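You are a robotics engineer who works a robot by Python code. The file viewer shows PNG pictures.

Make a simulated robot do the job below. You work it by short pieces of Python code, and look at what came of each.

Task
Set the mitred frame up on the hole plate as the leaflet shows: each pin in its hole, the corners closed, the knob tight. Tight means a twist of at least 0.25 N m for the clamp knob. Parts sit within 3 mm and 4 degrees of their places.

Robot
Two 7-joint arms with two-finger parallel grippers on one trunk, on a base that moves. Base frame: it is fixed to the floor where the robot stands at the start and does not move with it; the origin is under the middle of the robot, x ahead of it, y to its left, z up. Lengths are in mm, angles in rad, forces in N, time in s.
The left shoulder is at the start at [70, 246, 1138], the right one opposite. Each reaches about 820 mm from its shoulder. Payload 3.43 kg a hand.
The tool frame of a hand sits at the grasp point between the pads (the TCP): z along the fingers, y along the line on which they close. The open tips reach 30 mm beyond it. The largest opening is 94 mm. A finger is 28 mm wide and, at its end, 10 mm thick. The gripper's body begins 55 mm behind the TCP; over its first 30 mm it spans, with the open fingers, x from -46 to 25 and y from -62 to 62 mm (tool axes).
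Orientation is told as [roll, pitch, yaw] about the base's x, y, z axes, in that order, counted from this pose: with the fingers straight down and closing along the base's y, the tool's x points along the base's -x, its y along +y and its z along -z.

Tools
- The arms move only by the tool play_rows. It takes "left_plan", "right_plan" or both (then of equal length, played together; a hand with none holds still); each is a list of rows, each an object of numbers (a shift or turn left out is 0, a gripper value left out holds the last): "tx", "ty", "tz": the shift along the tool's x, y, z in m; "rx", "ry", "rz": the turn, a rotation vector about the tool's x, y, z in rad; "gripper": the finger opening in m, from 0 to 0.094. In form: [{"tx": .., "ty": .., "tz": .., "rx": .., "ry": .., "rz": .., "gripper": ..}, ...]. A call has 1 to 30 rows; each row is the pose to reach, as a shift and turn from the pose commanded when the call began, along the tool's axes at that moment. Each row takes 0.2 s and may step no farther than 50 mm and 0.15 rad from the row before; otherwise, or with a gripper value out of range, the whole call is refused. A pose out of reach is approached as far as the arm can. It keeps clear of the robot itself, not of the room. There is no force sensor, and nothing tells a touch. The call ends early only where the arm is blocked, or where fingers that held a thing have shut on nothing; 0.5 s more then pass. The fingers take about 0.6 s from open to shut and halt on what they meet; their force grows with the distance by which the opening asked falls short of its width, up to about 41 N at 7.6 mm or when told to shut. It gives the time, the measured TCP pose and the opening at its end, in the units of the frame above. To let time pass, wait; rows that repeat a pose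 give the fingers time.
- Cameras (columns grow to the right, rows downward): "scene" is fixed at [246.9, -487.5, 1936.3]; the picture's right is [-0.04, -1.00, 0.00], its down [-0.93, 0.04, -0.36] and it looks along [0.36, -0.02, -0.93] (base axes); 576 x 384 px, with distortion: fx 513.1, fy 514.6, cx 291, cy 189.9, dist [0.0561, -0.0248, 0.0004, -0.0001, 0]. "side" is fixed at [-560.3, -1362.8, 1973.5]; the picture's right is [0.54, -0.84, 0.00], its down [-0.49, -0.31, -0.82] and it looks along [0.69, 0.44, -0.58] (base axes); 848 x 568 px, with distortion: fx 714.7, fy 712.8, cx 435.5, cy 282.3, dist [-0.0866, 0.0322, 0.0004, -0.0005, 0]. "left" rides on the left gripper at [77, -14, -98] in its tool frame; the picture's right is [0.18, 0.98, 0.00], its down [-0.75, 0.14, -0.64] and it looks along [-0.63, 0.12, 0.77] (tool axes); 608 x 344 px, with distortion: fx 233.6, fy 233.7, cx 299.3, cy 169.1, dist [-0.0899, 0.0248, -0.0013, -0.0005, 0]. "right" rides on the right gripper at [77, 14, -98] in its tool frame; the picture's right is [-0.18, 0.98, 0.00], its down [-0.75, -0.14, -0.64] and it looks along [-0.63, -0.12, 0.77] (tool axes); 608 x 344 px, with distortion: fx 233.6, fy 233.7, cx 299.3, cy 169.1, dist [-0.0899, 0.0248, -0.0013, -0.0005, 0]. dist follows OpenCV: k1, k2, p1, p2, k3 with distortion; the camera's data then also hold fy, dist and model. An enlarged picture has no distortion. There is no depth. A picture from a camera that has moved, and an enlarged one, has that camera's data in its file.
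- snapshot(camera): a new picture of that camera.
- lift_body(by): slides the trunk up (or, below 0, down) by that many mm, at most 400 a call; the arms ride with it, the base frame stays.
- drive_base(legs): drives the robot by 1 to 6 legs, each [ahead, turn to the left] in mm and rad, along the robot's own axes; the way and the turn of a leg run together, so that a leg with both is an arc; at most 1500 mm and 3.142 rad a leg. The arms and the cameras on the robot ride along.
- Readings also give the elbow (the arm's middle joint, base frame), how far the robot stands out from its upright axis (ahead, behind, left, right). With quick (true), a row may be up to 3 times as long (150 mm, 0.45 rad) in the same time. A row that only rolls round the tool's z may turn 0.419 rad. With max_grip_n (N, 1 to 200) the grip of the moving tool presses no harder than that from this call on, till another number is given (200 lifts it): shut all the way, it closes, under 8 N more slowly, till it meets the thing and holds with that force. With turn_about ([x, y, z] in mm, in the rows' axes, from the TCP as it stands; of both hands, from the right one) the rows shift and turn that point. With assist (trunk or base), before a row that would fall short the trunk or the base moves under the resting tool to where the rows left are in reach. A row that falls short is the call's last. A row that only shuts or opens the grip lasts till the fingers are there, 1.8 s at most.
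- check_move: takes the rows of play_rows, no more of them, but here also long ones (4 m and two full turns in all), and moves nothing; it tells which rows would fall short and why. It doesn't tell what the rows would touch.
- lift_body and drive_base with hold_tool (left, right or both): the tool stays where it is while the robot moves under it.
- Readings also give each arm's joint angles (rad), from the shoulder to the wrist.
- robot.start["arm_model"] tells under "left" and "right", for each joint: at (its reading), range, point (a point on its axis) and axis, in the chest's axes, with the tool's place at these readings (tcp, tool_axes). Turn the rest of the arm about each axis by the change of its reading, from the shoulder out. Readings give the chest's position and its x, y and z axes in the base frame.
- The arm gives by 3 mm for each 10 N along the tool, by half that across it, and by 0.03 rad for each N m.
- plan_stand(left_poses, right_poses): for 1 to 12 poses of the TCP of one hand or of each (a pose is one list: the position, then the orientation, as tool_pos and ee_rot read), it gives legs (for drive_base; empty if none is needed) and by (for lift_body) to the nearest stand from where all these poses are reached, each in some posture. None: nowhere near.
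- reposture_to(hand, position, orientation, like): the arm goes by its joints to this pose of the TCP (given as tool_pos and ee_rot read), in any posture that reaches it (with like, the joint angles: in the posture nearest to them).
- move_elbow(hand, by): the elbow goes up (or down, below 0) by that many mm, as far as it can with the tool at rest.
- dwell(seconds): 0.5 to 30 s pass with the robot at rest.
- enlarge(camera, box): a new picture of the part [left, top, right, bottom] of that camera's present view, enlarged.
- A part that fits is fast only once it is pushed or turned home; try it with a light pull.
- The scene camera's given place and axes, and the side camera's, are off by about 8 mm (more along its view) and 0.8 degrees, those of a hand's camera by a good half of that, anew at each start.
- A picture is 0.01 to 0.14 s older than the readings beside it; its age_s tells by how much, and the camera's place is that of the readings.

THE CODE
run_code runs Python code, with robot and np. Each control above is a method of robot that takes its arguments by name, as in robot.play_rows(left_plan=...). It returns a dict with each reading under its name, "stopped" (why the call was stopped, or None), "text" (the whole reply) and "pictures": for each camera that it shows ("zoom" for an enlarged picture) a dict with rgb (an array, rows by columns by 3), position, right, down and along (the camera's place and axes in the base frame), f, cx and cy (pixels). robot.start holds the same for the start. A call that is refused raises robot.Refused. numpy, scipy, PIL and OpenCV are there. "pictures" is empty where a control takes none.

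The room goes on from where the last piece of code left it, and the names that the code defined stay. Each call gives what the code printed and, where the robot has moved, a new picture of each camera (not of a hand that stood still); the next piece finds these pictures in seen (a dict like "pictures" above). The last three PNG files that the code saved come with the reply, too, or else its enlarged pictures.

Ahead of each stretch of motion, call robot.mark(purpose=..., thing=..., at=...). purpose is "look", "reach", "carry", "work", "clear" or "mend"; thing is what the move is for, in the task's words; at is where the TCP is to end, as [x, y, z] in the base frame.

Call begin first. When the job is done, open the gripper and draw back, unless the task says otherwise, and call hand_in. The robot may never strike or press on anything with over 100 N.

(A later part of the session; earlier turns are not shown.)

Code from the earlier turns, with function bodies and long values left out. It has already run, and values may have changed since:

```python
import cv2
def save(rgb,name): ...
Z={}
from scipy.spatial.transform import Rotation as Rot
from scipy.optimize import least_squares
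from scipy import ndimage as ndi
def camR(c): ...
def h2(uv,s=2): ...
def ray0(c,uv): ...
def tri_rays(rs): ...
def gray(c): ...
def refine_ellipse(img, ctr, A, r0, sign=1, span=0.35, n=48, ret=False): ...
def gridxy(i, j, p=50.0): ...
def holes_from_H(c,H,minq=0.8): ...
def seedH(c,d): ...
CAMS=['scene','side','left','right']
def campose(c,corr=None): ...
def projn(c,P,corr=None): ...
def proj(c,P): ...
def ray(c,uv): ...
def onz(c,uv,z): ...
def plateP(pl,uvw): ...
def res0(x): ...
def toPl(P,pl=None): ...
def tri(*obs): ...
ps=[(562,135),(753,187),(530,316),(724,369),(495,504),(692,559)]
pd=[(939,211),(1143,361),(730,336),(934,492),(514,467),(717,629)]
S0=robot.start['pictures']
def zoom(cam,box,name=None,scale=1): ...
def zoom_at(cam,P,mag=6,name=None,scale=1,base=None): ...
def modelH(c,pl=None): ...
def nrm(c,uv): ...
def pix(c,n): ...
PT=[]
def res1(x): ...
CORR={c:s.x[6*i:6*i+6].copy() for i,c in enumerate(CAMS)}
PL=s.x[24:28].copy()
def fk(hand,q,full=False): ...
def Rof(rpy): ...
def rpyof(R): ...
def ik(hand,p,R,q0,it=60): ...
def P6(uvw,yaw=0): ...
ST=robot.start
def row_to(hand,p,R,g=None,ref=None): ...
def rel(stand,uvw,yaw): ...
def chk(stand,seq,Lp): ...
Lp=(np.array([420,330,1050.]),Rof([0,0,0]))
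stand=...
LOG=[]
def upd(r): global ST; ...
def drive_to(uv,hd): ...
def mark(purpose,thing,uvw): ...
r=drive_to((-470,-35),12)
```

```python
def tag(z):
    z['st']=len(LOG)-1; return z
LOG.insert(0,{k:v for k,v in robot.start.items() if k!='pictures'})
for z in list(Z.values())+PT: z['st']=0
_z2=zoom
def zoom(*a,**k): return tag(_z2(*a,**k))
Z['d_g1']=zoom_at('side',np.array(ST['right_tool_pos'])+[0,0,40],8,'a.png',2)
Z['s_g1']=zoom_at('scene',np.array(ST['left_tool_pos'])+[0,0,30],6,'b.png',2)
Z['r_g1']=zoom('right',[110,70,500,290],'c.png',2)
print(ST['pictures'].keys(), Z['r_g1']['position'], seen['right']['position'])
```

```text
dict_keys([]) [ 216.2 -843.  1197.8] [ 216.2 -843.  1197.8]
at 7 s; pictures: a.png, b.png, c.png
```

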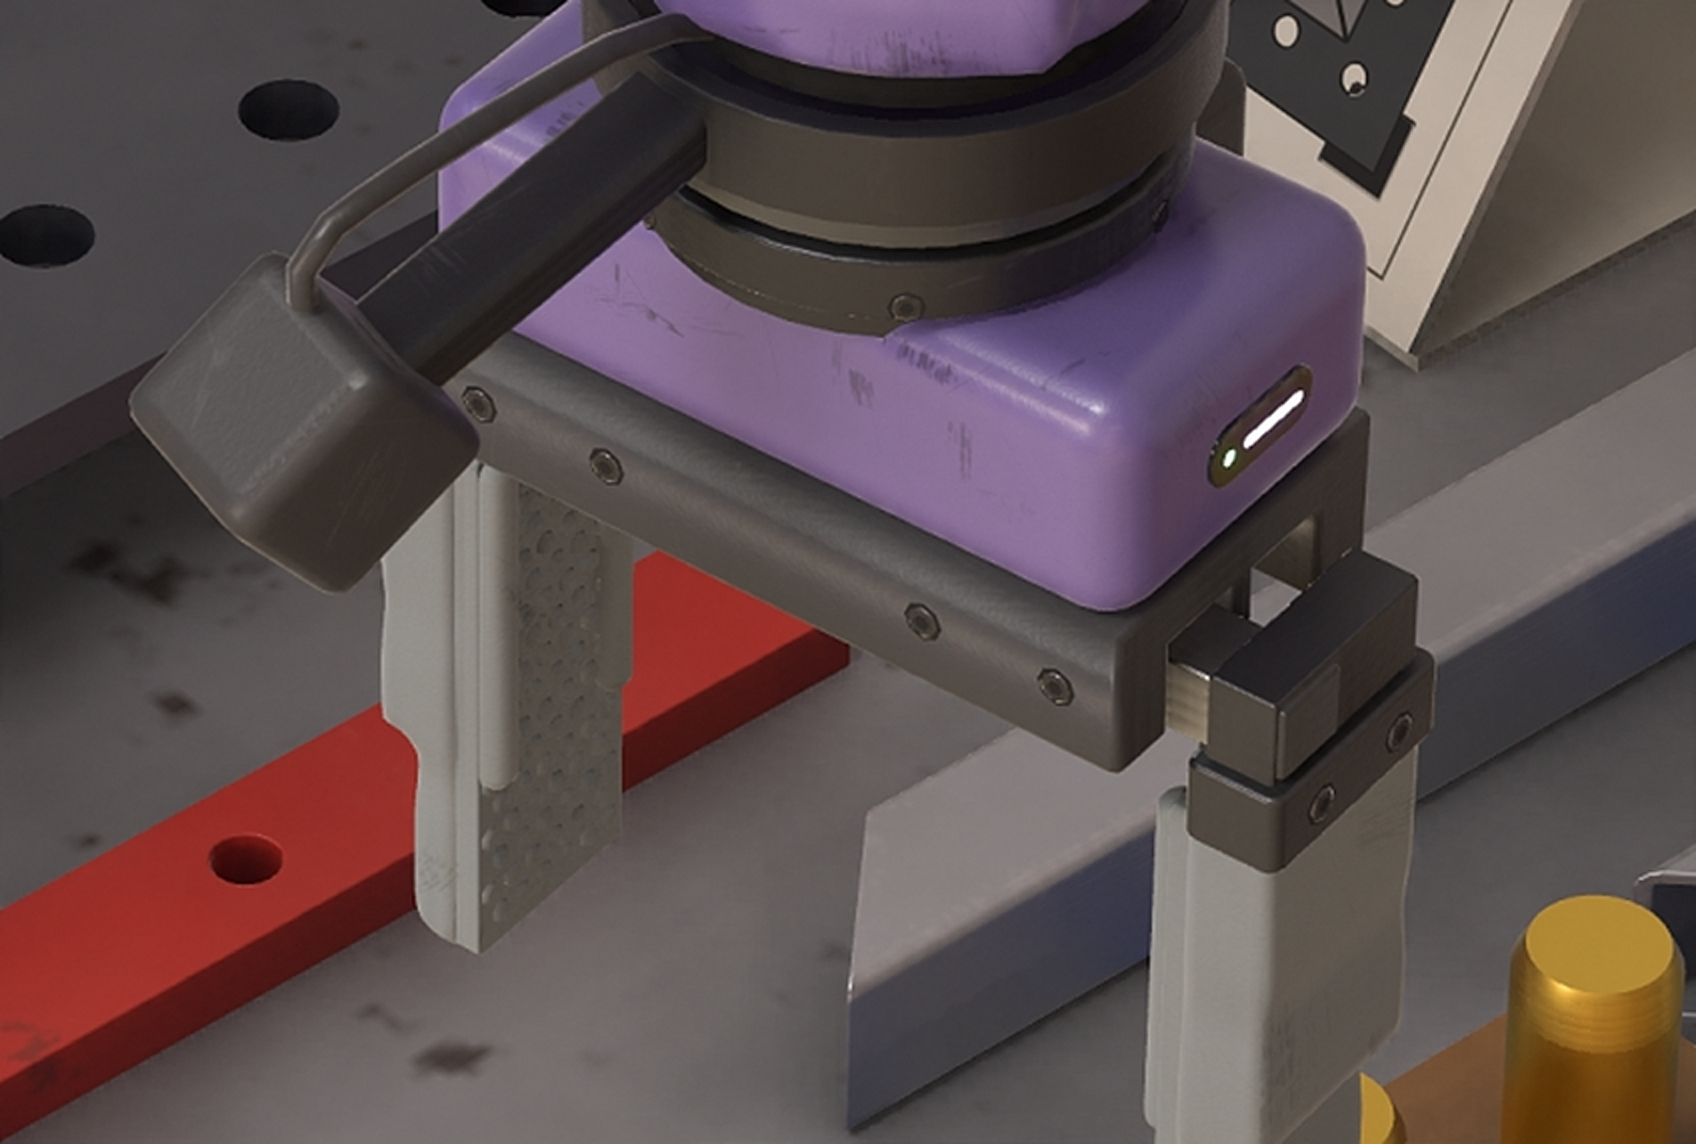

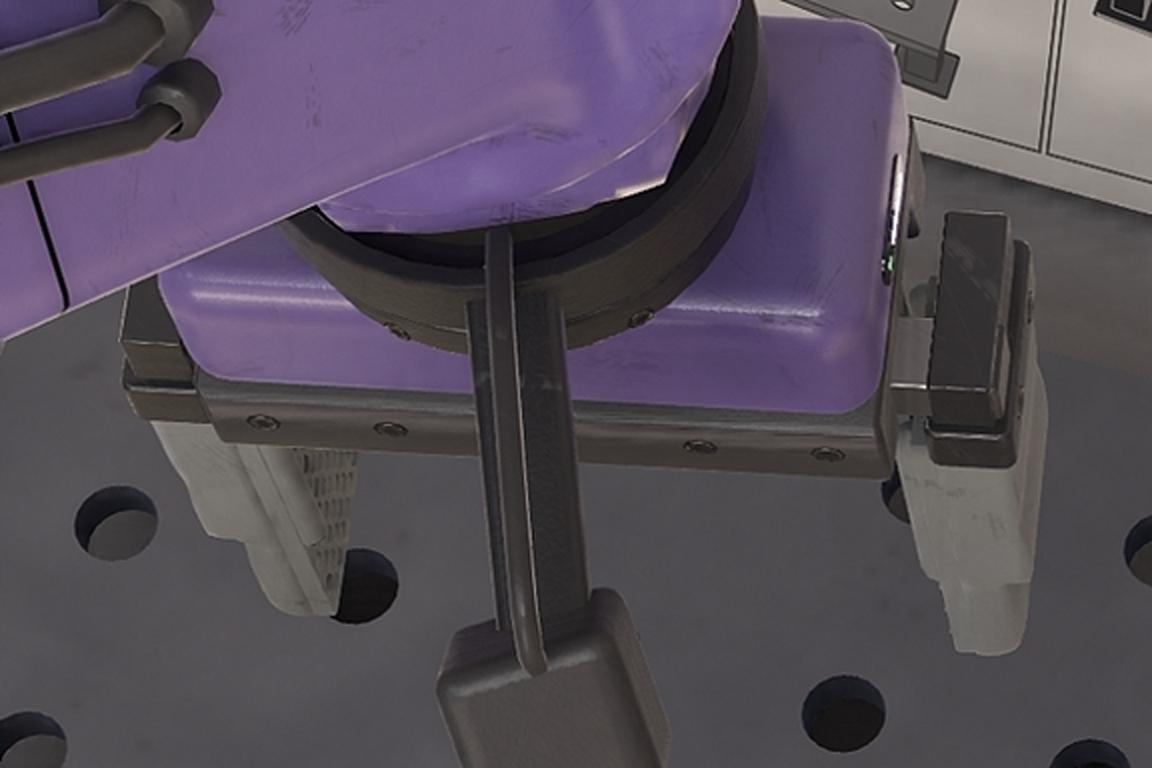

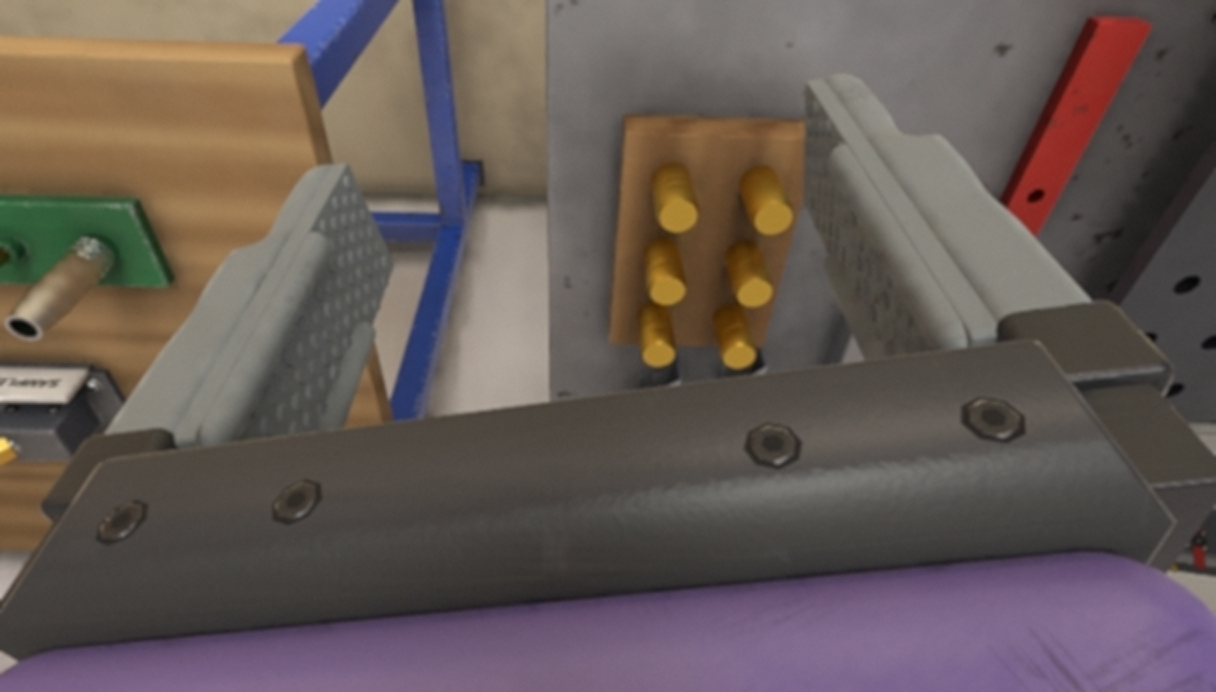

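```python
Z['l_g1']=zoom('left',[100,90,490,310],'a.png',2)
Z['l_p1']=zoom('left',[140,0,480,180]); 
Z['r_p1']=zoom('right',[430,50,608,220],'b.png',2)
def find_holes(c,minq=0.7,H=None):
    H=modelH(c) if H is None else H
    hs=holes_from_H(c,H,minq)
    if len(hs)>=5:
        src=np.array([gridxy(*q) for q in hs]); dst=nrm(c,np.array([h[0] for h in hs.values()]))
        w=np.linalg.solve(H,np.c_[dst,np.ones(len(dst))].T); sh=np.median((w[:2]/w[2]).T-src,axis=0)
        hs=holes_from_H(c,H@np.array([[1,0,sh[0]],[0,1,sh[1]],[0,0,1]]),minq)
    c['holes']=hs; return hs
for k in('l_p1','r_p1'): print(k,len(find_holes(Z[k])))
Z['r_pins1']=zoom('right',[290,100,400,200],'c.png',2)
```

```text
l_p1 34
r_p1 16
at 7 s; pictures: a.png, b.png, c.png
```

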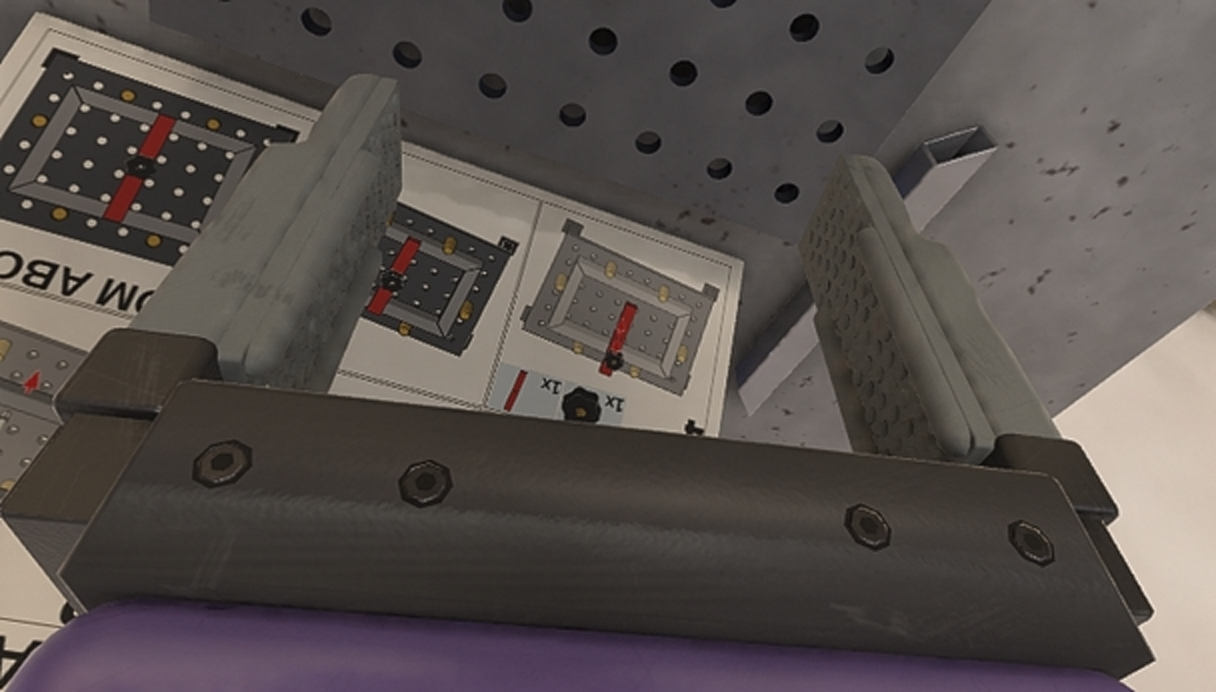

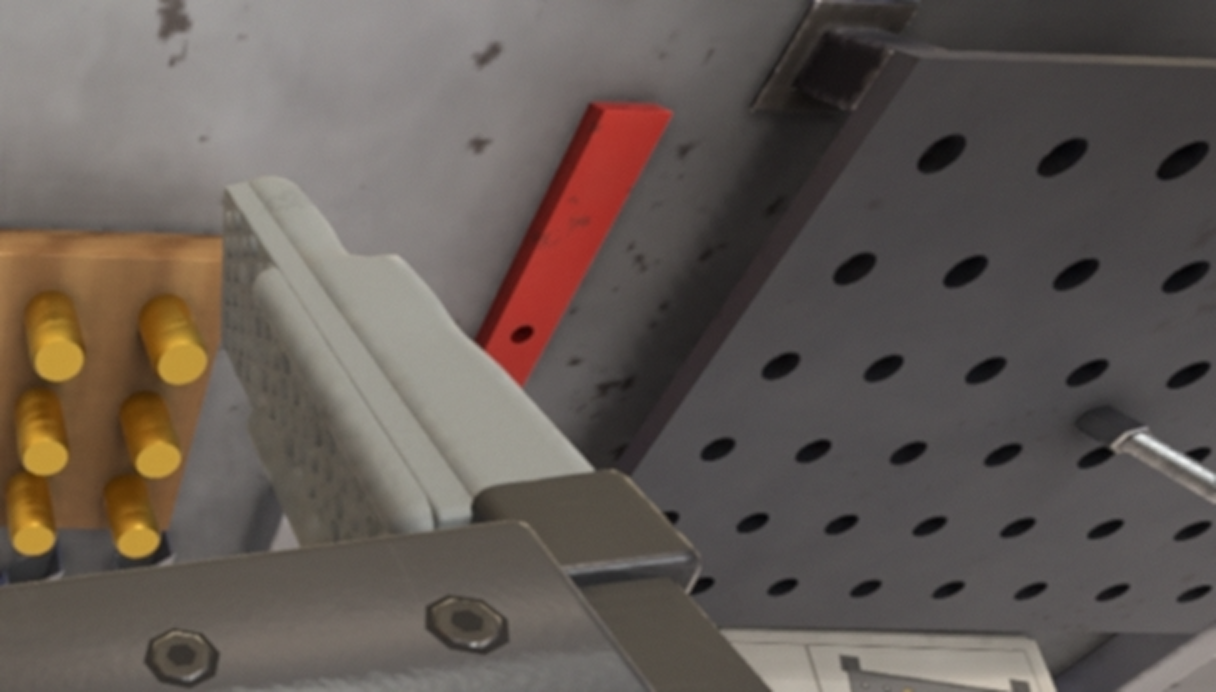

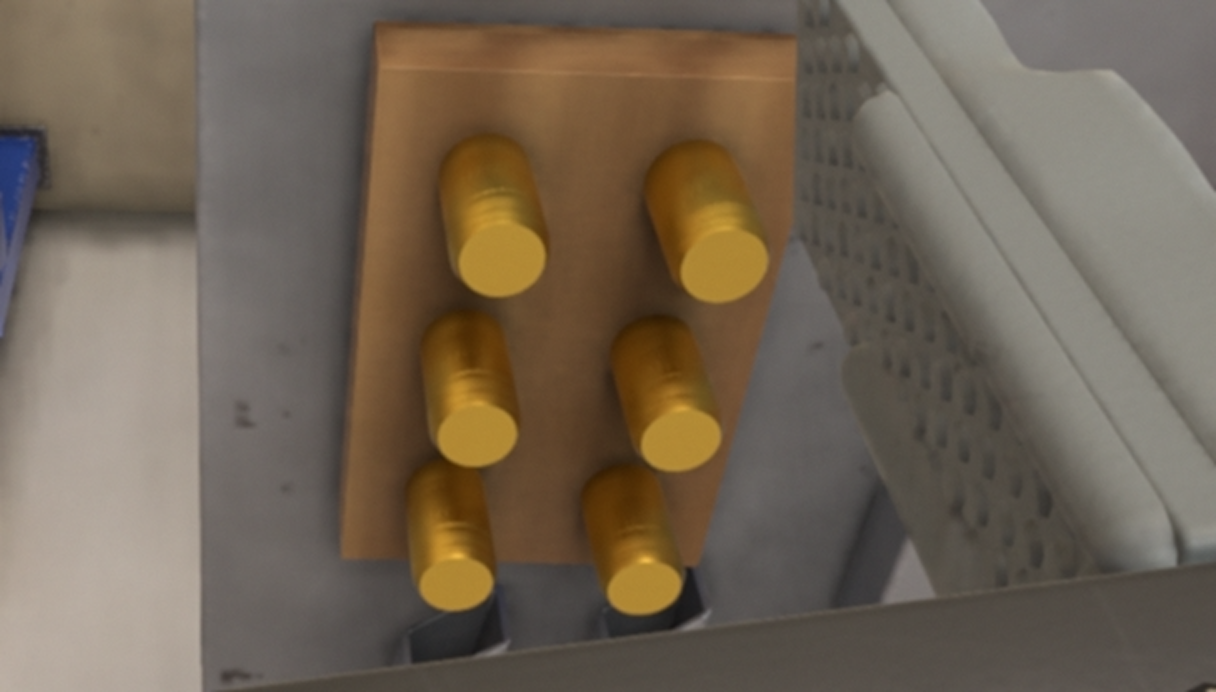

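```python
from scipy.sparse import lil_matrix
def rv(v): return cv2.Rodrigues(np.asarray(v,float))[0]
def vr(R): return cv2.Rodrigues(R)[0].ravel()
def tool_read(st,h): return np.array(LOG[st][h+'_tool_pos'],float),Rof(LOG[st][h+'_ee_rot'])
for k in('l_plate','l_p1','r_all','r_p1'):
    c=Z[k];p,R=tool_read(c['st'],c['cam']); print(k,R.T@(c['position']-p),(R.T@camR(c)).T.ravel())
def nominal(h):
    s=1 if h=='right' else -1; az=s*np.arcsin(0.1851); t=np.arccos(0.7674)
    al=np.array([-np.sin(t)*np.cos(az),-np.sin(t)*np.sin(az),np.cos(t)]); ri=np.array([-np.sin(az),np.cos(az),0]); 
    return np.array([76.9,s*14.48,-97.8]),np.c_[ri,np.cross(al,ri),al]
NOM={h:nominal(h) for h in('left','right')}
TP={}; CAMREAD={}
def tool_prior(st,h):
    p,R=tool_read(st,h)
    if (st,h) in CAMREAD:
        o,Rc=CAMREAD[(st,h)]; R2=Rc@NOM[h][1].T; p2=o-R2@NOM[h][0]
        return (p+p2)/2,R@rv(vr(R.T@R2)*0.5)
    return p,R
def tool_est(st,h): return TP.get((st,h)) or tool_prior(st,h)
def tag(z):
    z['st']=len(LOG)-1
    if z['cam'] in NOM: CAMREAD[(z['st'],z['cam'])]=(np.array(z['position'],float),camR(z))
    return z
for z in Z.values():
    if z['cam'] in NOM: CAMREAD[(z['st'],z['cam'])]=(np.array(z['position'],float),camR(z))
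FIX={c:(np.array(S0[c]['position'],float),camR(S0[c])) for c in('scene','side')}
def campose(c,corr=None,tp=None):
    e=(corr or CORR)[c['cam']]
    if c['cam'] in NOM:
        p,Rt=tp or tool_est(c['st'],c['cam']); o=p+Rt@NOM[c['cam']][0]; R=Rt@NOM[c['cam']][1]
    else: o,R=FIX[c['cam']]
    return o+R@e[:3],R@rv(e[3:])
OBS=[]  # (picture, kind, keys, normalised points, sigma px)
def add_holes(c,sig=0.2):
    ks=list(c['holes'])
    if ks: OBS.append((c,'hole',np.array([np.r_[gridxy(*q),0] for q in ks]),nrm(c,[c['holes'][q][0] for q in ks]),sig))
def add_lm(c,d,sig=0.3):
    if d: OBS.append((c,'lm',list(d),nrm(c,list(d.values())),sig))
def add_tool(c,h,d,sig=0.6): OBS.append((c,'tool',(h,list(d)),nrm(c,h2(list(d.values()))),sig))
for c in PT+[Z['l_plate'],Z['l_p1'],Z['r_p1']]: add_holes(c)
add_holes(Z['r_all'],0.5)
SK=['s+2','s+1','s-1','s-2']
add_tool(Z['d_g1'],'right',dict(zip(SK,[(478,404),(604,467),(921,622),(1053,687)])))
add_tool(Z['d_plate'],'right',dict(zip(SK,[(124,656),(177,679),(304,735),(358,759)])))
add_tool(Z['s_g1'],'left',dict(zip(SK,[(262,423),(390,429),(700,447),(828,455)])))
add_tool(Z['r_g1'],'right',dict(zip(SK[::-1],[(121,521),(296,500),(773,444),(993,418)])))
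add_tool(Z['l_g1'],'left',dict(zip(SK[::-1],[(222,463),(425,482),(867,526),(1031,542)])))
add_tool(Z['d_g1'],'right',{'p++':(480,952),'p-+':(621,834)},1.2)
add_tool(Z['d_plate'],'right',{'p++':(170,897),'p-+':(237,844)},1.2)
add_tool(Z['r_g1'],'right',{'p++':(806,84),'p+-':(347,164),'p--':(393,264)},1.2)
add_tool(Z['l_g1'],'left',{'p+-':(396,80),'p--':(402,190),'p++':(842,156),'p-+':(798,248)},1.2)
GP=np.array([25,-63,26,47,14,47,30.]); GP0=GP.copy(); GPS=np.array([5,5,5,5,.7,.3,.3])
def toolpt(n,g):
    sg=lambda ch:1 if ch=='+' else -1
    if n[0]=='s': return np.array([g[0],sg(n[1])*g[1+int(n[2])],g[1]])
    return np.array([sg(n[1])*g[4],sg(n[2])*g[5],g[6]])
LM={'pin%d'%i:tri(('s_pins',a),('d_pins',b))[0] for i,(a,b) in enumerate(zip(ps,pd))}
def circ(c,P,r0,sign=0,uv=None,span=0.25,img=None,ax=None):
    P=np.asarray(P,float); e1,e2=(np.array([1.,0,0]),np.array([0,1.,0])) if ax is None else ax
    q=proj(c,[P,P+.5*e1,P-.5*e1,P+.5*e2,P-.5*e2]); A=np.c_[q[1]-q[2],q[3]-q[4]]
    r=refine_ellipse(gray(c) if img is None else img,q[0] if uv is None else uv,A,r0,sign=sign,span=span)
    if r is None: return None
    th=np.linspace(0,2*np.pi,24,endpoint=False); e=proj(c,P+r[1]*(np.cos(th)[:,None]*e1+np.sin(th)[:,None]*e2))
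    bias=np.array(cv2.fitEllipse(e.astype(np.float32))[0])-q[0]
    return (r[0]-bias,)+r[1:]
rp=[(644,588),(456,583),(681,439),(477,435),(723,265),(501,260)]
for k,uvs in(('s_pins',ps),('d_pins',pd),('r_pins1',rp)):
    d={}
    for i,uv in enumerate(uvs):
        r=circ(Z[k],plateP(PL,LM['pin%d'%i]),10.2,-1,h2(uv),0.12); d['pin%d'%i]=r[0]; print(k,i,r[0]-h2(uv),np.round(r[1:],2))
    add_lm(Z[k],d)
SP,SR=0.5,0.001
def BA(verbose=True):
    global CORR,PL,GP
    sts=set()
    for c,kind,keys,_,_ in OBS:
        if c['cam'] in NOM: sts.add((c['st'],c['cam']))
        if kind=='tool': sts.add((c['st'],keys[0]))
    sts=sorted(sts); pri={s_:tool_prior(*s_) for s_ in sts}; lms=list(LM)
    o_lm=35; o_st=o_lm+3*len(lms); si={s_:o_st+6*i for i,s_ in enumerate(sts)}; li={n:o_lm+3*i for i,n in enumerate(lms)}
    x0=np.concatenate([CORR[c] for c in CAMS]+[PL,GP]+[LM[n] for n in lms]+[np.r_[tool_est(*s_)[0]-pri[s_][0],vr(tool_est(*s_)[1]@pri[s_][1].T)] for s_ in sts])
    def f(x,parts=False):
        corr={c:x[6*i:6*i+6] for i,c in enumerate(CAMS)}; pl=x[24:28]; g=x[28:35]
        tp={s_:(pri[s_][0]+x[i:i+3],rv(x[i+3:i+6])@pri[s_][1]) for s_,i in si.items()}; out=[]
        for c,kind,keys,n,sig in OBS:
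            if kind=='hole': P=plateP(pl,keys)
            elif kind=='lm': P=plateP(pl,[x[li[k]:li[k]+3] for k in keys])
            else:
                p,R=tp[(c['st'],keys[0])]; P=p+np.array([toolpt(k,g) for k in keys[1]])@R.T
            o,R=campose(c,corr,tp.get((c['st'],c['cam']))); q=(P-o)@R
            out.append(((q[:,:2]/q[:,2:]-n)*c['f']/sig).ravel())
        if parts: return out,tp
        for c in CAMS: out.append(corr[c]/((1 if c in FIX else .55)*np.array([5,5,12,.008,.008,.008])))
        out.append((g-GP0)/GPS); out.append((x[o_lm:o_st]-x0[o_lm:o_st])/20); out.append(x[o_st:]/np.tile([SP]*3+[SR]*3,len(sts)))
        return np.concatenate(out)
    m=len(f(x0)); S=lil_matrix((m,len(x0))); r0=0
    for c,kind,keys,n,sig in OBS:
        rs=slice(r0,r0+n.size); i=CAMS.index(c['cam']); S[rs,6*i:6*i+6]=1; S[rs,24:35]=1
        if c['cam'] in NOM: j=si[(c['st'],c['cam'])]; S[rs,j:j+6]=1
        if kind=='tool': j=si[(c['st'],keys[0])]; S[rs,j:j+6]=1
        if kind=='lm':
            for a,k in enumerate(keys): S[r0+2*a:r0+2*a+2,li[k]:li[k]+3]=1
        r0+=n.size
    for a,j in enumerate(list(range(24))+list(range(28,len(x0)))): S[r0+a,j]=1
    from scipy.optimize._numdiff import approx_derivative,group_columns
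    S=S.tocsr(); gr=group_columns(S)
    s=least_squares(f,x0,jac=lambda x:approx_derivative(f,x,method='2-point',abs_step=1e-6,sparsity=(S,gr)).toarray(),x_scale='jac',loss='soft_l1',f_scale=2.5,max_nfev=15)
    x=s.x; out,tp=f(x,True); TP.update(tp)
    CORR={c:x[6*i:6*i+6].copy() for i,c in enumerate(CAMS)}; PL=x[24:28].copy(); GP=x[28:35].copy()
    for n in lms: LM[n]=x[li[n]:li[n]+3].copy()
    if verbose:
        sd=np.sqrt(np.diag(np.linalg.inv(s.jac.T@s.jac)))
        print('cost',round(s.cost,1),'m',m,'PL',PL[:3],round(PL[3],4),sd[24:28],'GP',GP); print(x[:24].reshape(4,6)*[1,1,1,57.3,57.3,57.3]); print('sd hand',sd[12:24])
        print('rms',[round(float(np.sqrt((o**2).mean())),1) for o in out][-30:])
        for s_ in sts[-8:]: print(s_,x[si[s_]:si[s_]+6]*[1,1,1,1e3,1e3,1e3])
import time; t=time.time(); BA(); print(LM,time.time()-t)
```

```text
l_plate [ 76.685 -15.38  -96.515] [ 0.186  0.983  0.002 -0.753  0.144 -0.642 -0.631  0.118  0.767]
l_p1 [ 77.816 -16.276 -98.1  ] [ 0.184  0.983  0.001 -0.754  0.141 -0.642 -0.631  0.117  0.767]
r_all [ 77.198  14.798 -97.608] [-0.185  0.983  0.002 -0.754 -0.141 -0.642 -0.63  -0.12   0.767]
r_p1 [ 77.265  14.938 -98.   ] [-0.184  0.983  0.001 -0.754 -0.141 -0.641 -0.63  -0.119  0.767]
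s_pins 0 [0.004 0.072] [10.51  1.    6.88]
s_pins 1 [-0.096 -0.39 ] [10.5   1.    5.96]
s_pins 2 [-0.379 -0.052] [10.5   1.    7.19]
s_pins 3 [-0.346 -0.168] [10.53  1.    6.03]
s_pins 4 [ 0.015 -0.389] [10.53  0.94  6.9 ]
s_pins 5 [ 0.227 -0.607] [10.52  0.96  5.43]
d_pins 0 [-0.106  0.228] [10.55  0.85  4.85]
d_pins 1 [0.036 0.428] [10.53  0.83  6.76]
d_pins 2 [0.126 0.441] [10.53  0.83  5.02]
d_pins 3 [-0.074  0.459] [10.54  0.83  6.17]
d_pins 4 [ 0.153 -0.107] [10.53  0.83  5.14]
d_pins 5 [-0.05  -0.135] [10.55  0.81  6.21]
r_pins1 0 [-0.031  0.064] [10.93  0.88  3.21]
r_pins1 1 [-0.094  0.535] [10.87  0.85  2.85]
r_pins1 2 [-0.379  0.779] [10.8   0.9   2.76]
r_pins1 3 [-0.224  0.193] [10.86  0.85  3.12]
r_pins1 4 [0.327 0.529] [10.79  0.81  2.53]
r_pins1 5 [0.271 0.013] [10.83  0.85  3.08]
cost 80.8 m 553 PL [ 625.997 -363.288  846.125] -0.3043 [0.535 0.52  0.768 0.001] GP [ 22.448 -60.723  21.64   39.352  13.317  46.52   30.471]
[[ -2.79   -6.924 -20.307   0.619   0.196  -0.6  ]
 [ -3.239   1.811   7.019   0.195  -0.005   0.355]
 [  1.135  -5.125   0.026   0.259  -0.203   0.072]
 [  1.149   4.615   4.723  -0.159   0.257   0.004]]
sd hand [0.133 0.32  0.775 0.001 0.001 0.001 0.122 0.323 0.768 0.001 0.001 0.001]
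rms [0.1, 0.2, 0.2, 0.2, 0.2, 0.3, 0.4, 0.4, 0.5, 0.5, 0.5, 0.6, 0.3, 0.5, 2.1, 0.6, 0.9, 0.9, 0.1, 0.1, 0.2]
(0, 'left') [ 0.395 -1.058 -0.883 -0.53  -0.088  0.042]
(0, 'right') [ 0.418 -2.757 -0.668  1.343 -0.216  1.334]
(1, 'left') [ 0.053 -1.248 -0.1    0.969 -0.658  0.27 ]
(1, 'right') [ 1.119 -1.933  0.248  2.221  0.033  2.721]
{'pin0': array([  78.62 , -467.224,   19.978]), 'pin1': array([  78.241, -522.193,   20.005]), 'pin2': array([  23.581, -466.92 ,   20.017]), 'pin3': array([  23.234, -521.893,   19.982]), 'pin4': array([ -31.431, -466.555,   20.004]), 'pin5': array([ -31.744, -521.532,   19.949])} 0.2553141117095947
at 7 s; pictures: none, as the robot has not moved
```

```python
SP,SR=2.0,0.004
BA()
for k in('d_g1','d_plate'):
    c=Z[k];p,R=tool_est(c['st'],'right'); print(k,proj(c,[p+R@toolpt(n,GP) for n in('p++','p-+')])*2+.5)
for st in(0,1):
  for h in('left','right'):
    L=LOG[st]; p,R=fk(h,L[h+'_joint angles']); C=np.array(L['chest axes']).T
    print(st,h,'fk',np.array(L['chest position'])+C@p,'read',L[h+'_tool_pos'],'prior',tool_prior(st,h)[0],'est',tool_est(st,h)[0])
```

```text
cost 36.0 m 553 PL [ 624.114 -361.74   848.605] -0.3043 [1.098 1.101 1.182 0.002] GP [ 23.772 -62.986  21.615  39.383  13.468  47.361  30.018]
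[[ -4.531  -6.404 -23.392   0.599   0.21   -0.601]
 [ -5.786   0.22    4.907   0.195   0.002   0.347]
 [  1.349  -4.738  -2.608   0.226  -0.179   0.107]
 [  0.675   5.087   2.114  -0.148   0.42   -0.   ]]
sd hand [0.202 0.362 0.699 0.002 0.002 0.001 0.15  0.374 0.686 0.002 0.002 0.001]
rms [0.1, 0.2, 0.2, 0.2, 0.2, 0.3, 0.4, 0.4, 0.4, 0.4, 0.4, 0.5, 0.1, 0.3, 0.9, 0.5, 0.5, 0.7, 0.1, 0.1, 0.2]
(0, 'left') [ 0.016  0.54  -1.013 -1.896  0.483  0.147]
(0, 'right') [-0.395 -1.581 -0.285  0.029  0.367 -0.443]
(1, 'left') [-0.436  0.177  0.078  0.175 -0.031  0.434]
(1, 'right') [ 0.502 -0.618  0.5   -0.009  0.367  0.83 ]
d_g1 [[480.087 951.265]
 [619.243 830.224]]
d_plate [[171.945 897.487]
 [238.408 843.546]]
0 left fk [ 478.271  -56.1   1115.706] read [477.6, -57.5, 1117.1] prior [ 477.767  -58.001 1116.497] est [ 477.783  -57.461 1115.483]
0 right fk [ 186.053 -593.699 1100.084] read [185.7, -594.1, 1101.1] prior [ 185.571 -594.035 1101.034] est [ 185.176 -595.617 1100.749]
1 left fk [ 632.487 -356.412 1116.344] read [634.2, -356.4, 1115.7] prior [ 633.707 -357.332 1115.881] est [ 633.271 -357.156 1115.96 ]
1 right fk [ 290.794 -864.393 1100.379] read [291.7, -865.2, 1099.8] prior [ 291.54  -864.952 1099.9  ] est [ 292.042 -865.57  1100.399]
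at 7 s; pictures: none, as the robot has not moved
```

```python
SP,SR=0.6,0.001
for _ in range(3): BA(False)
BA()
print(toPl(ST['right_tool_pos']),toPl(ST['left_tool_pos']),toPl(ST['chest position']))
```

```text
cost 40.7 m 553 PL [ 624.206 -361.749  848.843] -0.3054 [0.517 0.384 0.692 0.001] GP [ 23.805 -63.035  21.606  39.368  13.469  47.364  30.019]
[[ -4.931  -6.469 -23.631   0.598   0.232  -0.545]
 [ -7.374   0.097   4.668   0.195   0.052   0.381]
 [  1.432  -4.702  -2.643   0.24   -0.223   0.12 ]
 [  0.714   5.105   2.081  -0.142   0.386   0.016]]
sd hand [0.126 0.268 0.678 0.001 0.001 0.001 0.109 0.272 0.671 0.001 0.001 0.001]
rms [0.1, 0.2, 0.2, 0.2, 0.1, 0.3, 0.4, 0.4, 0.5, 0.5, 0.4, 0.5, 0.1, 0.3, 0.9, 0.5, 0.5, 0.7, 0.1, 0.1, 0.2]
(0, 'left') [ 0.304  0.598 -0.584 -0.868  0.096 -0.135]
(0, 'right') [-0.135 -0.735 -0.44  -0.095 -0.15  -0.505]
(1, 'left') [-0.292  0.199  0.28   0.553 -0.117  0.039]
(1, 'right') [ 0.103 -0.241  0.688  0.236  0.187  0.38 ]
[-165.757 -580.127  250.957] [  7.923   8.107 266.857] [-472.91   -36.838  288.957]
at 7 s; pictures: none, as the robot has not moved
```

```python
CMD={h:tool_est(len(LOG)-1,h) for h in('left','right')}
def Rpl(yaw_deg,tilt_deg=0): return Rof([0,0,PL[3]+np.radians(yaw_deg)])@rv([0,np.radians(tilt_deg),0])
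def W(uvw,yaw=0,tilt=0): return (plateP(PL,uvw),Rpl(yaw,tilt))
def dense(hand,wps,rad=30):
    # polyline from the commanded pose through wps, corners rounded
    K=[CMD[hand]]+[w[:2] for w in wps]; rads=[0]+[(w[2] if len(w)>2 else rad) for w in wps]
    def lerp(a,b,t): return (a[0]+(b[0]-a[0])*t,a[1]@rv(Rot.from_matrix(a[1].T@b[1]).as_rotvec()*t))
    L=[max(np.linalg.norm(K[i+1][0]-K[i][0]),1e-6) for i in range(len(K)-1)]; out=[K[0]]; cur=K[0]
    for i in range(1,len(K)):
        if i<len(K)-1:
            a=lerp(K[i],K[i-1],min(rads[i]/L[i-1],.5 if i>1 else .9)); b=lerp(K[i],K[i+1],min(rads[i]*1.5/L[i],.5) if i<len(K)-2 else min(rads[i]/L[i],.9))
            out+=[lerp(cur,a,t) for t in np.linspace(0,1,40)[1:]]
            out+=[lerp(lerp(a,K[i],t),lerp(K[i],b,t),t) for t in np.linspace(0,1,20)[1:]]; cur=b
        else: out+=[lerp(cur,K[i],t) for t in np.linspace(0,1,60)[1:]]
    return out,lerp
def timed(hand,wps,vmax=45,wmax=0.14,v0=14,v1=10,acc=14,n=None,rad=30):
    D,lerp=dense(hand,wps,rad)
    ds=np.array([max(np.linalg.norm(b[0]-a[0]),np.linalg.norm(Rot.from_matrix(a[1].T@b[1]).as_rotvec())*vmax/wmax,1e-9) for a,b in zip(D,D[1:])])
    s=np.r_[0,np.cumsum(ds)]; ss=np.linspace(0,s[-1],600); sm=(ss[1:]+ss[:-1])/2
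    v=np.minimum(vmax,np.minimum(np.sqrt((v0/2)**2+2*acc*sm),np.sqrt((v1/2)**2+2*acc*0.7*(s[-1]-sm))))
    T=np.r_[0,np.cumsum(np.diff(ss)/v)]; n=max(n or 0,int(np.ceil(T[-1])),1); out=[]
    for k in range(1,n+1):
        x=np.interp(T[-1]*k/n,T,ss); i=min(max(np.searchsorted(s,x)-1,0),len(ds)-1); out.append(lerp(D[i],D[i+1],(x-s[i])/ds[i]))
    out[-1]=D[-1]; return out
def brief(r,hs=('right',)):
    for h in hs:
        p,R=tool_read(len(LOG)-1,h); e=rpyof(R)
        print(h,'t',r['time_s'],'pl',toPl(p).round(1),'cmd',toPl(CMD[h][0]).round(1),'rp',e[:2],'yaw',round(np.degrees(e[2]-PL[3]),2),'g',r[h+'_gripper_width'],'q',np.round(r[h+'_joint angles'],2),'chest z',r['chest position'][2],'STOPPED: %s'%r['stopped'] if r['stopped'] else '')
    if r['stopped']: print(r['text'])
def go(right=None,left=None,g=None,gl=None,gat=0,dry=False,opts={},**kw):
    Wp={h:w for h,w in(('right',right),('left',left)) if w}
    n=max(len(timed(h,w,**kw)) for h,w in Wp.items()); kw=dict(kw,n=n)
    Ps={h:timed(h,w,**kw) for h,w in Wp.items()}; G={'right':g,'left':gl}
    assert n<=30,n
    plans={h+'_plan':[row_to(h,*p,g=G[h] if i>=gat else None) for i,p in enumerate(P)] for h,P in Ps.items()}
    c=robot.check_move(**plans)
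    if dry or 'every row is in reach' not in c['text']:
        print(n,'rows:',c['text'])
        if dry: return
        raise RuntimeError('not in reach')
    r=upd(robot.play_rows(**plans,**opts))
    for h,P in Ps.items(): CMD[h]=P[-1] if not r['stopped'] else tool_read(len(LOG)-1,h)
    brief(r,list(Ps)); return r
def grip(h,g,n=1,**opts):
    r=upd(robot.play_rows(**{h+'_plan':[{'gripper':g/1000}]*n},**opts)); brief(r,[h]); return r
mark('reach','pin',LM['pin0'])
go(right=[W(LM['pin0']+[-10,0,75]),W(LM['pin0']+[0,0,38])],left=[W([10,400,170],0)],g=42,gl=56);
```

```text
right t 10.0 pl [  78.3 -466.5   55.7] cmd [  78.6 -467.2   58. ] rp [-0.     0.002] yaw -0.04 g 42.0 q [ 2.2   0.1  -0.79  1.6   1.04 -1.05 -0.64] chest z 1137.3 
left t 10.0 pl [ 10.4 399.3 169.2] cmd [ 10. 400. 170.] rp [-0.003  0.003] yaw 0.08 g 55.7 q [ 2.41  0.64  0.48  1.46 -0.41 -1.48  0.54] chest z 1137.3
at 10 s; pictures: scene, right, left, side
```

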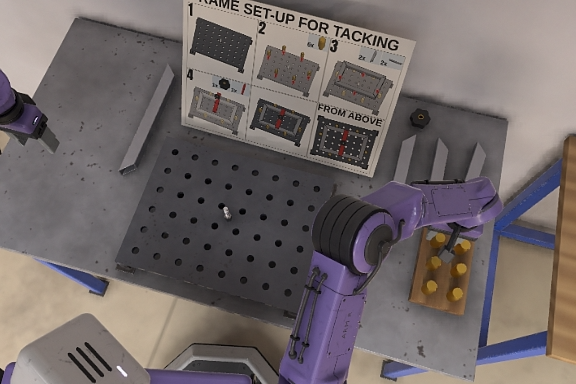

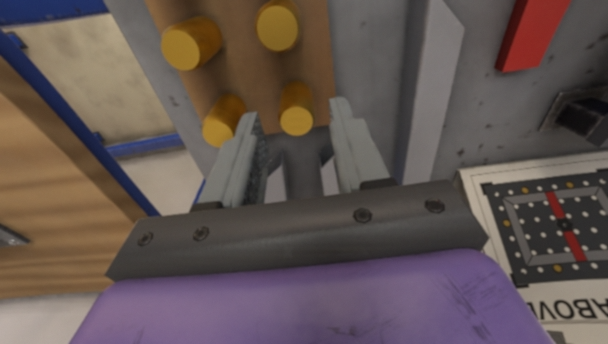

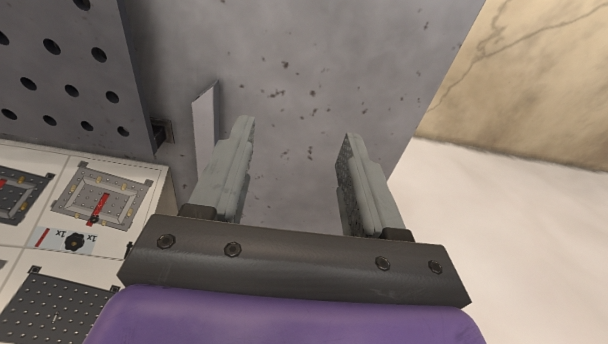

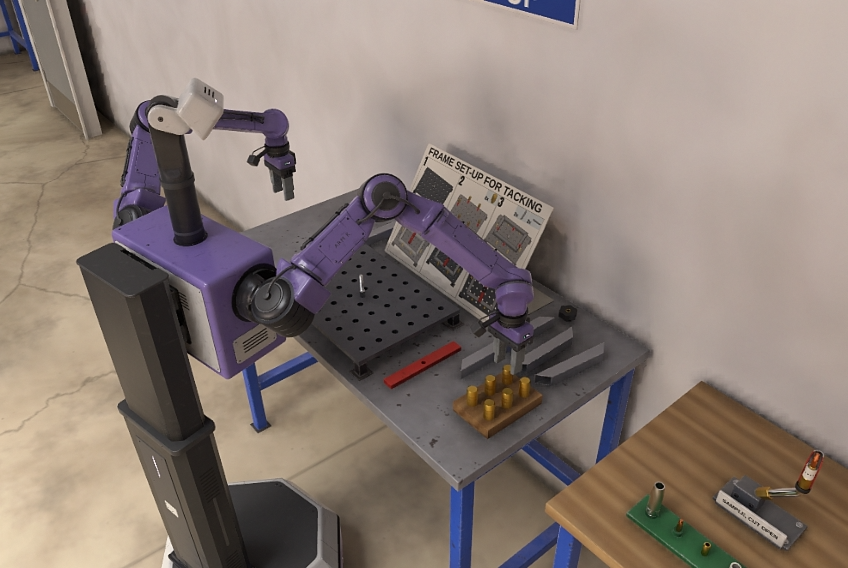

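```python
def now(h): return tag(dict(robot.snapshot(camera=h)['pictures'][h],cam=h))
def obs_pins(ids,box=[150,0,400,160],name=None):
    z=zoom('right',box,name,2); d={}
    for i in ids:
        r=circ(z,plateP(PL,LM['pin%d'%i]),10.5,-1,span=0.2)
        if r and r[2]>0.7 and abs(r[1]-10.55)<0.4: d['pin%d'%i]=r[0]
        else: print('pin',i,'rejected',r)
    add_lm(z,d,0.3); return z
def obs_screws(h,cam='side',name=None,add=True):
    st=len(LOG)-1; p,R=tool_est(st,h); z=zoom_at(cam,p+R@[10,0,-30],8); img=gray(z); d={}
    for n in SK:
        P=p+R@toolpt(n,GP); q=proj(z,[P,P+R[:,1],P+R[:,2]]); A=np.c_[q[1]-q[0],q[2]-q[0]]
        th=np.linspace(0,2*np.pi,20,endpoint=False); D=np.c_[np.cos(th),np.sin(th)]@A.T
        g=np.stack(np.meshgrid(np.arange(-7,7.1,.2),np.arange(-7,7.1,.2)),-1).reshape(-1,2)
        def ring(r):
            Q=q[0]+g[:,None]+r*D[None]; return ndi.map_coordinates(img,[Q[...,1],Q[...,0]],order=1).mean(1)
        d[n]=(q[0],ring(1.5)+ring(3.0)-ring(0.6)-ring(2.2))
    sc=sum(v[1] for v in d.values()); k=sc.argmax(); print('screws',h,cam,g[k],round(sc[k],1),[round(v[1][k],1) for v in d.values()])
    d={n:v[0]+g[k] for n,v in d.items()}
    if add and sc[k]>80: OBS.append((z,'tool',(h,list(d)),nrm(z,list(d.values())),0.8))
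    if name:
        im=cv2.resize(z['rgb'],None,fx=1.5,fy=1.5,interpolation=cv2.INTER_CUBIC)
        for v in d.values(): cv2.circle(im,tuple(int(round(a)) for a in (v+.5)*1.5-.5),1,(255,0,0),-1)
        save(im,name)
    return z
z=obs_pins([0,1,2,3],name='a.png'); obs_screws('right',name='b.png')
zl=zoom('left',[0,0,200,170]); print(len(find_holes(zl))); add_holes(zl)
BA(); p,R=tool_est(len(LOG)-1,'right'); print(toPl(p),rpyof(R),'pin in tool',R.T@(plateP(PL,LM['pin0'])-p))
```

```text
screws right side [ 1.8 -2.2] 131.6 [np.float64(31.0), np.float64(30.9), np.float64(33.0), np.float64(36.8)]
9
cost 45.1 m 599 PL [ 624.285 -361.529  848.513] -0.305 [0.467 0.297 0.657 0.001] GP [ 23.723 -63.007  21.608  39.372  13.466  47.351  30.019]
[[ -5.029  -6.461 -23.274   0.598   0.225  -0.564]
 [ -6.973   0.226   5.062   0.195   0.035   0.371]
 [  1.426  -4.662  -2.57    0.239  -0.231   0.107]
 [  0.711   5.158   2.121  -0.112   0.393   0.007]]
sd hand [0.113 0.266 0.667 0.001 0.001 0.001 0.106 0.271 0.659 0.001 0.001 0.001]
rms [0.1, 0.2, 0.2, 0.2, 0.1, 0.3, 0.4, 0.4, 0.5, 0.4, 0.4, 0.5, 0.2, 0.4, 0.9, 0.5, 0.5, 0.7, 0.2, 0.2, 0.2, 0.3, 0.4, 0.2]
(0, 'left') [ 0.21   0.777 -0.873 -0.617  0.176  0.096]
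(0, 'right') [-0.171 -0.81  -0.569  0.001 -0.341 -0.521]
(1, 'left') [-0.3    0.443 -0.015  0.776 -0.103  0.276]
(1, 'right') [ 0.315 -0.141  0.396  0.093 -0.362  0.495]
(2, 'left') [ 0.155 -0.028  0.131 -0.656 -0.011 -0.42 ]
(2, 'right') [-0.231 -0.388  0.829  0.228  0.865 -0.036]
[  77.389 -466.943   57.182] [-0.001  0.003 -0.305] pin in tool [-1.396 -0.276 37.145]
at 10 s; pictures: a.png, b.png
```

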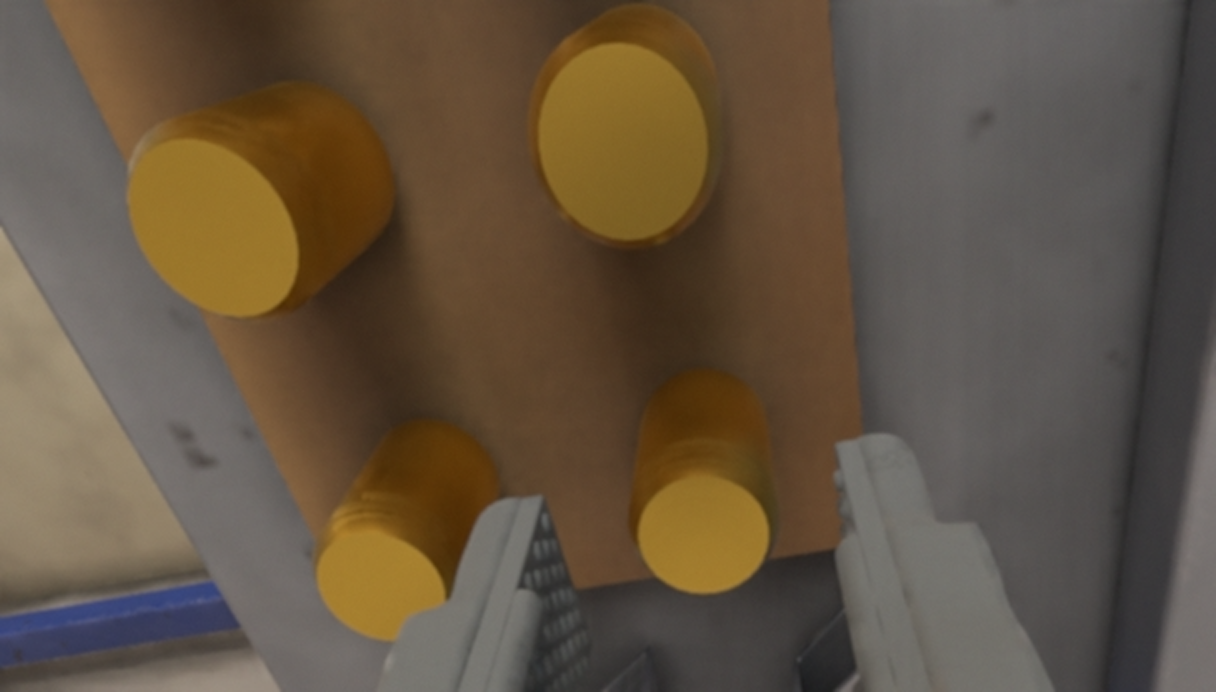

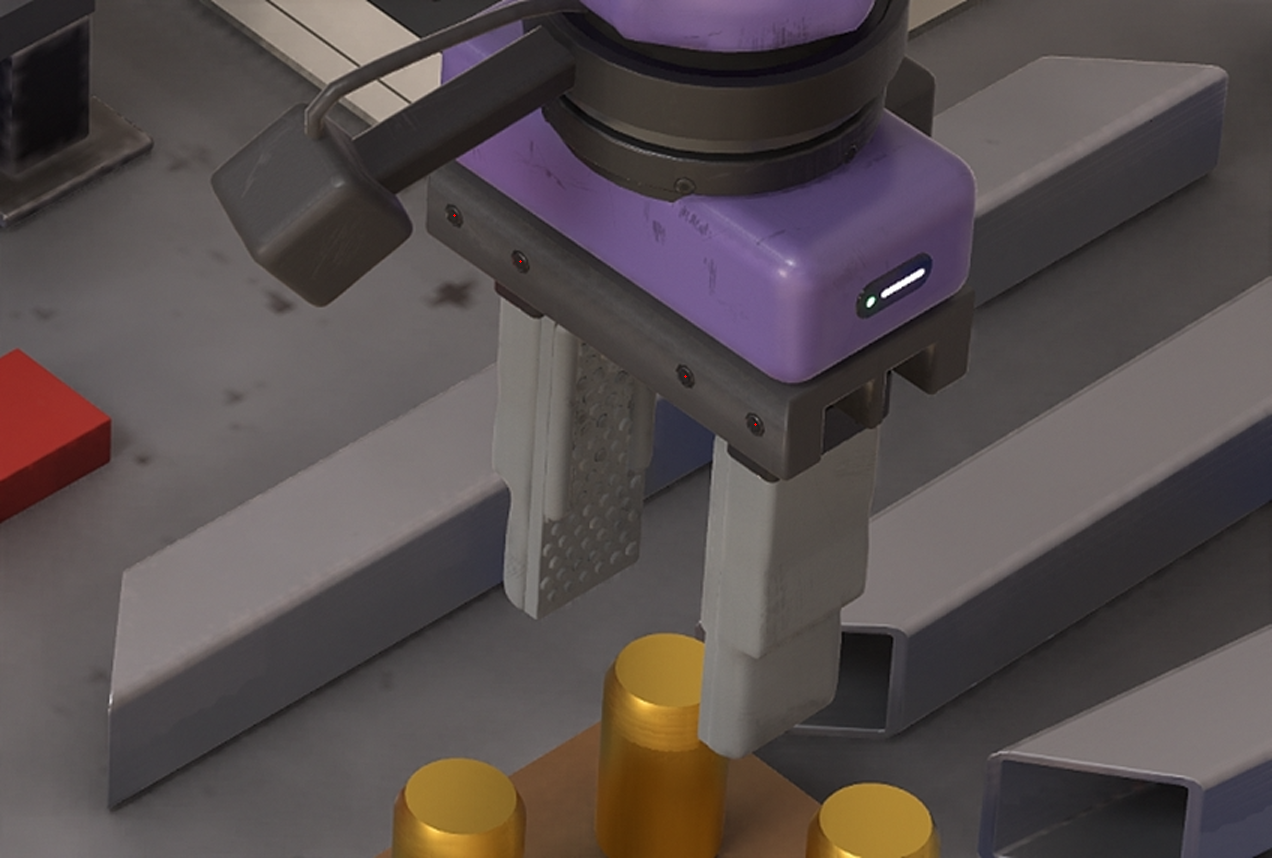

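```python
def cur(h='right'): return tool_est(len(LOG)-1,h)
def sync(h='right'): CMD[h]=cur(h)
sync('right'); sync('left')
go(right=[W(LM['pin0'])])
grip('right',0,max_grip_n=25)
z=zoom('right',[150,0,450,200],'a.png',2); obs_screws('right',name='b.png');
```

```text
right t 11.1 pl [  80.1 -467.4   20.1] cmd [  78.7 -467.2   20. ] rp [-0.    -0.004] yaw -0.06 g 42.0 q [ 2.12  0.13 -0.76  1.57  1.07 -0.98 -0.69] chest z 1137.8 
right t 12.1 pl [  79.9 -467.5   20.5] cmd [  78.7 -467.2   20. ] rp [-0.    -0.004] yaw -0.06 g 24.7 q [ 2.12  0.13 -0.76  1.57  1.07 -0.98 -0.69] chest z 1137.8 
screws right side [ 3.  -1.2] 128.7 [np.float64(25.6), np.float64(29.6), np.float64(39.3), np.float64(34.2)]
at 12 s; pictures: scene, right, side, a.png, b.png
```

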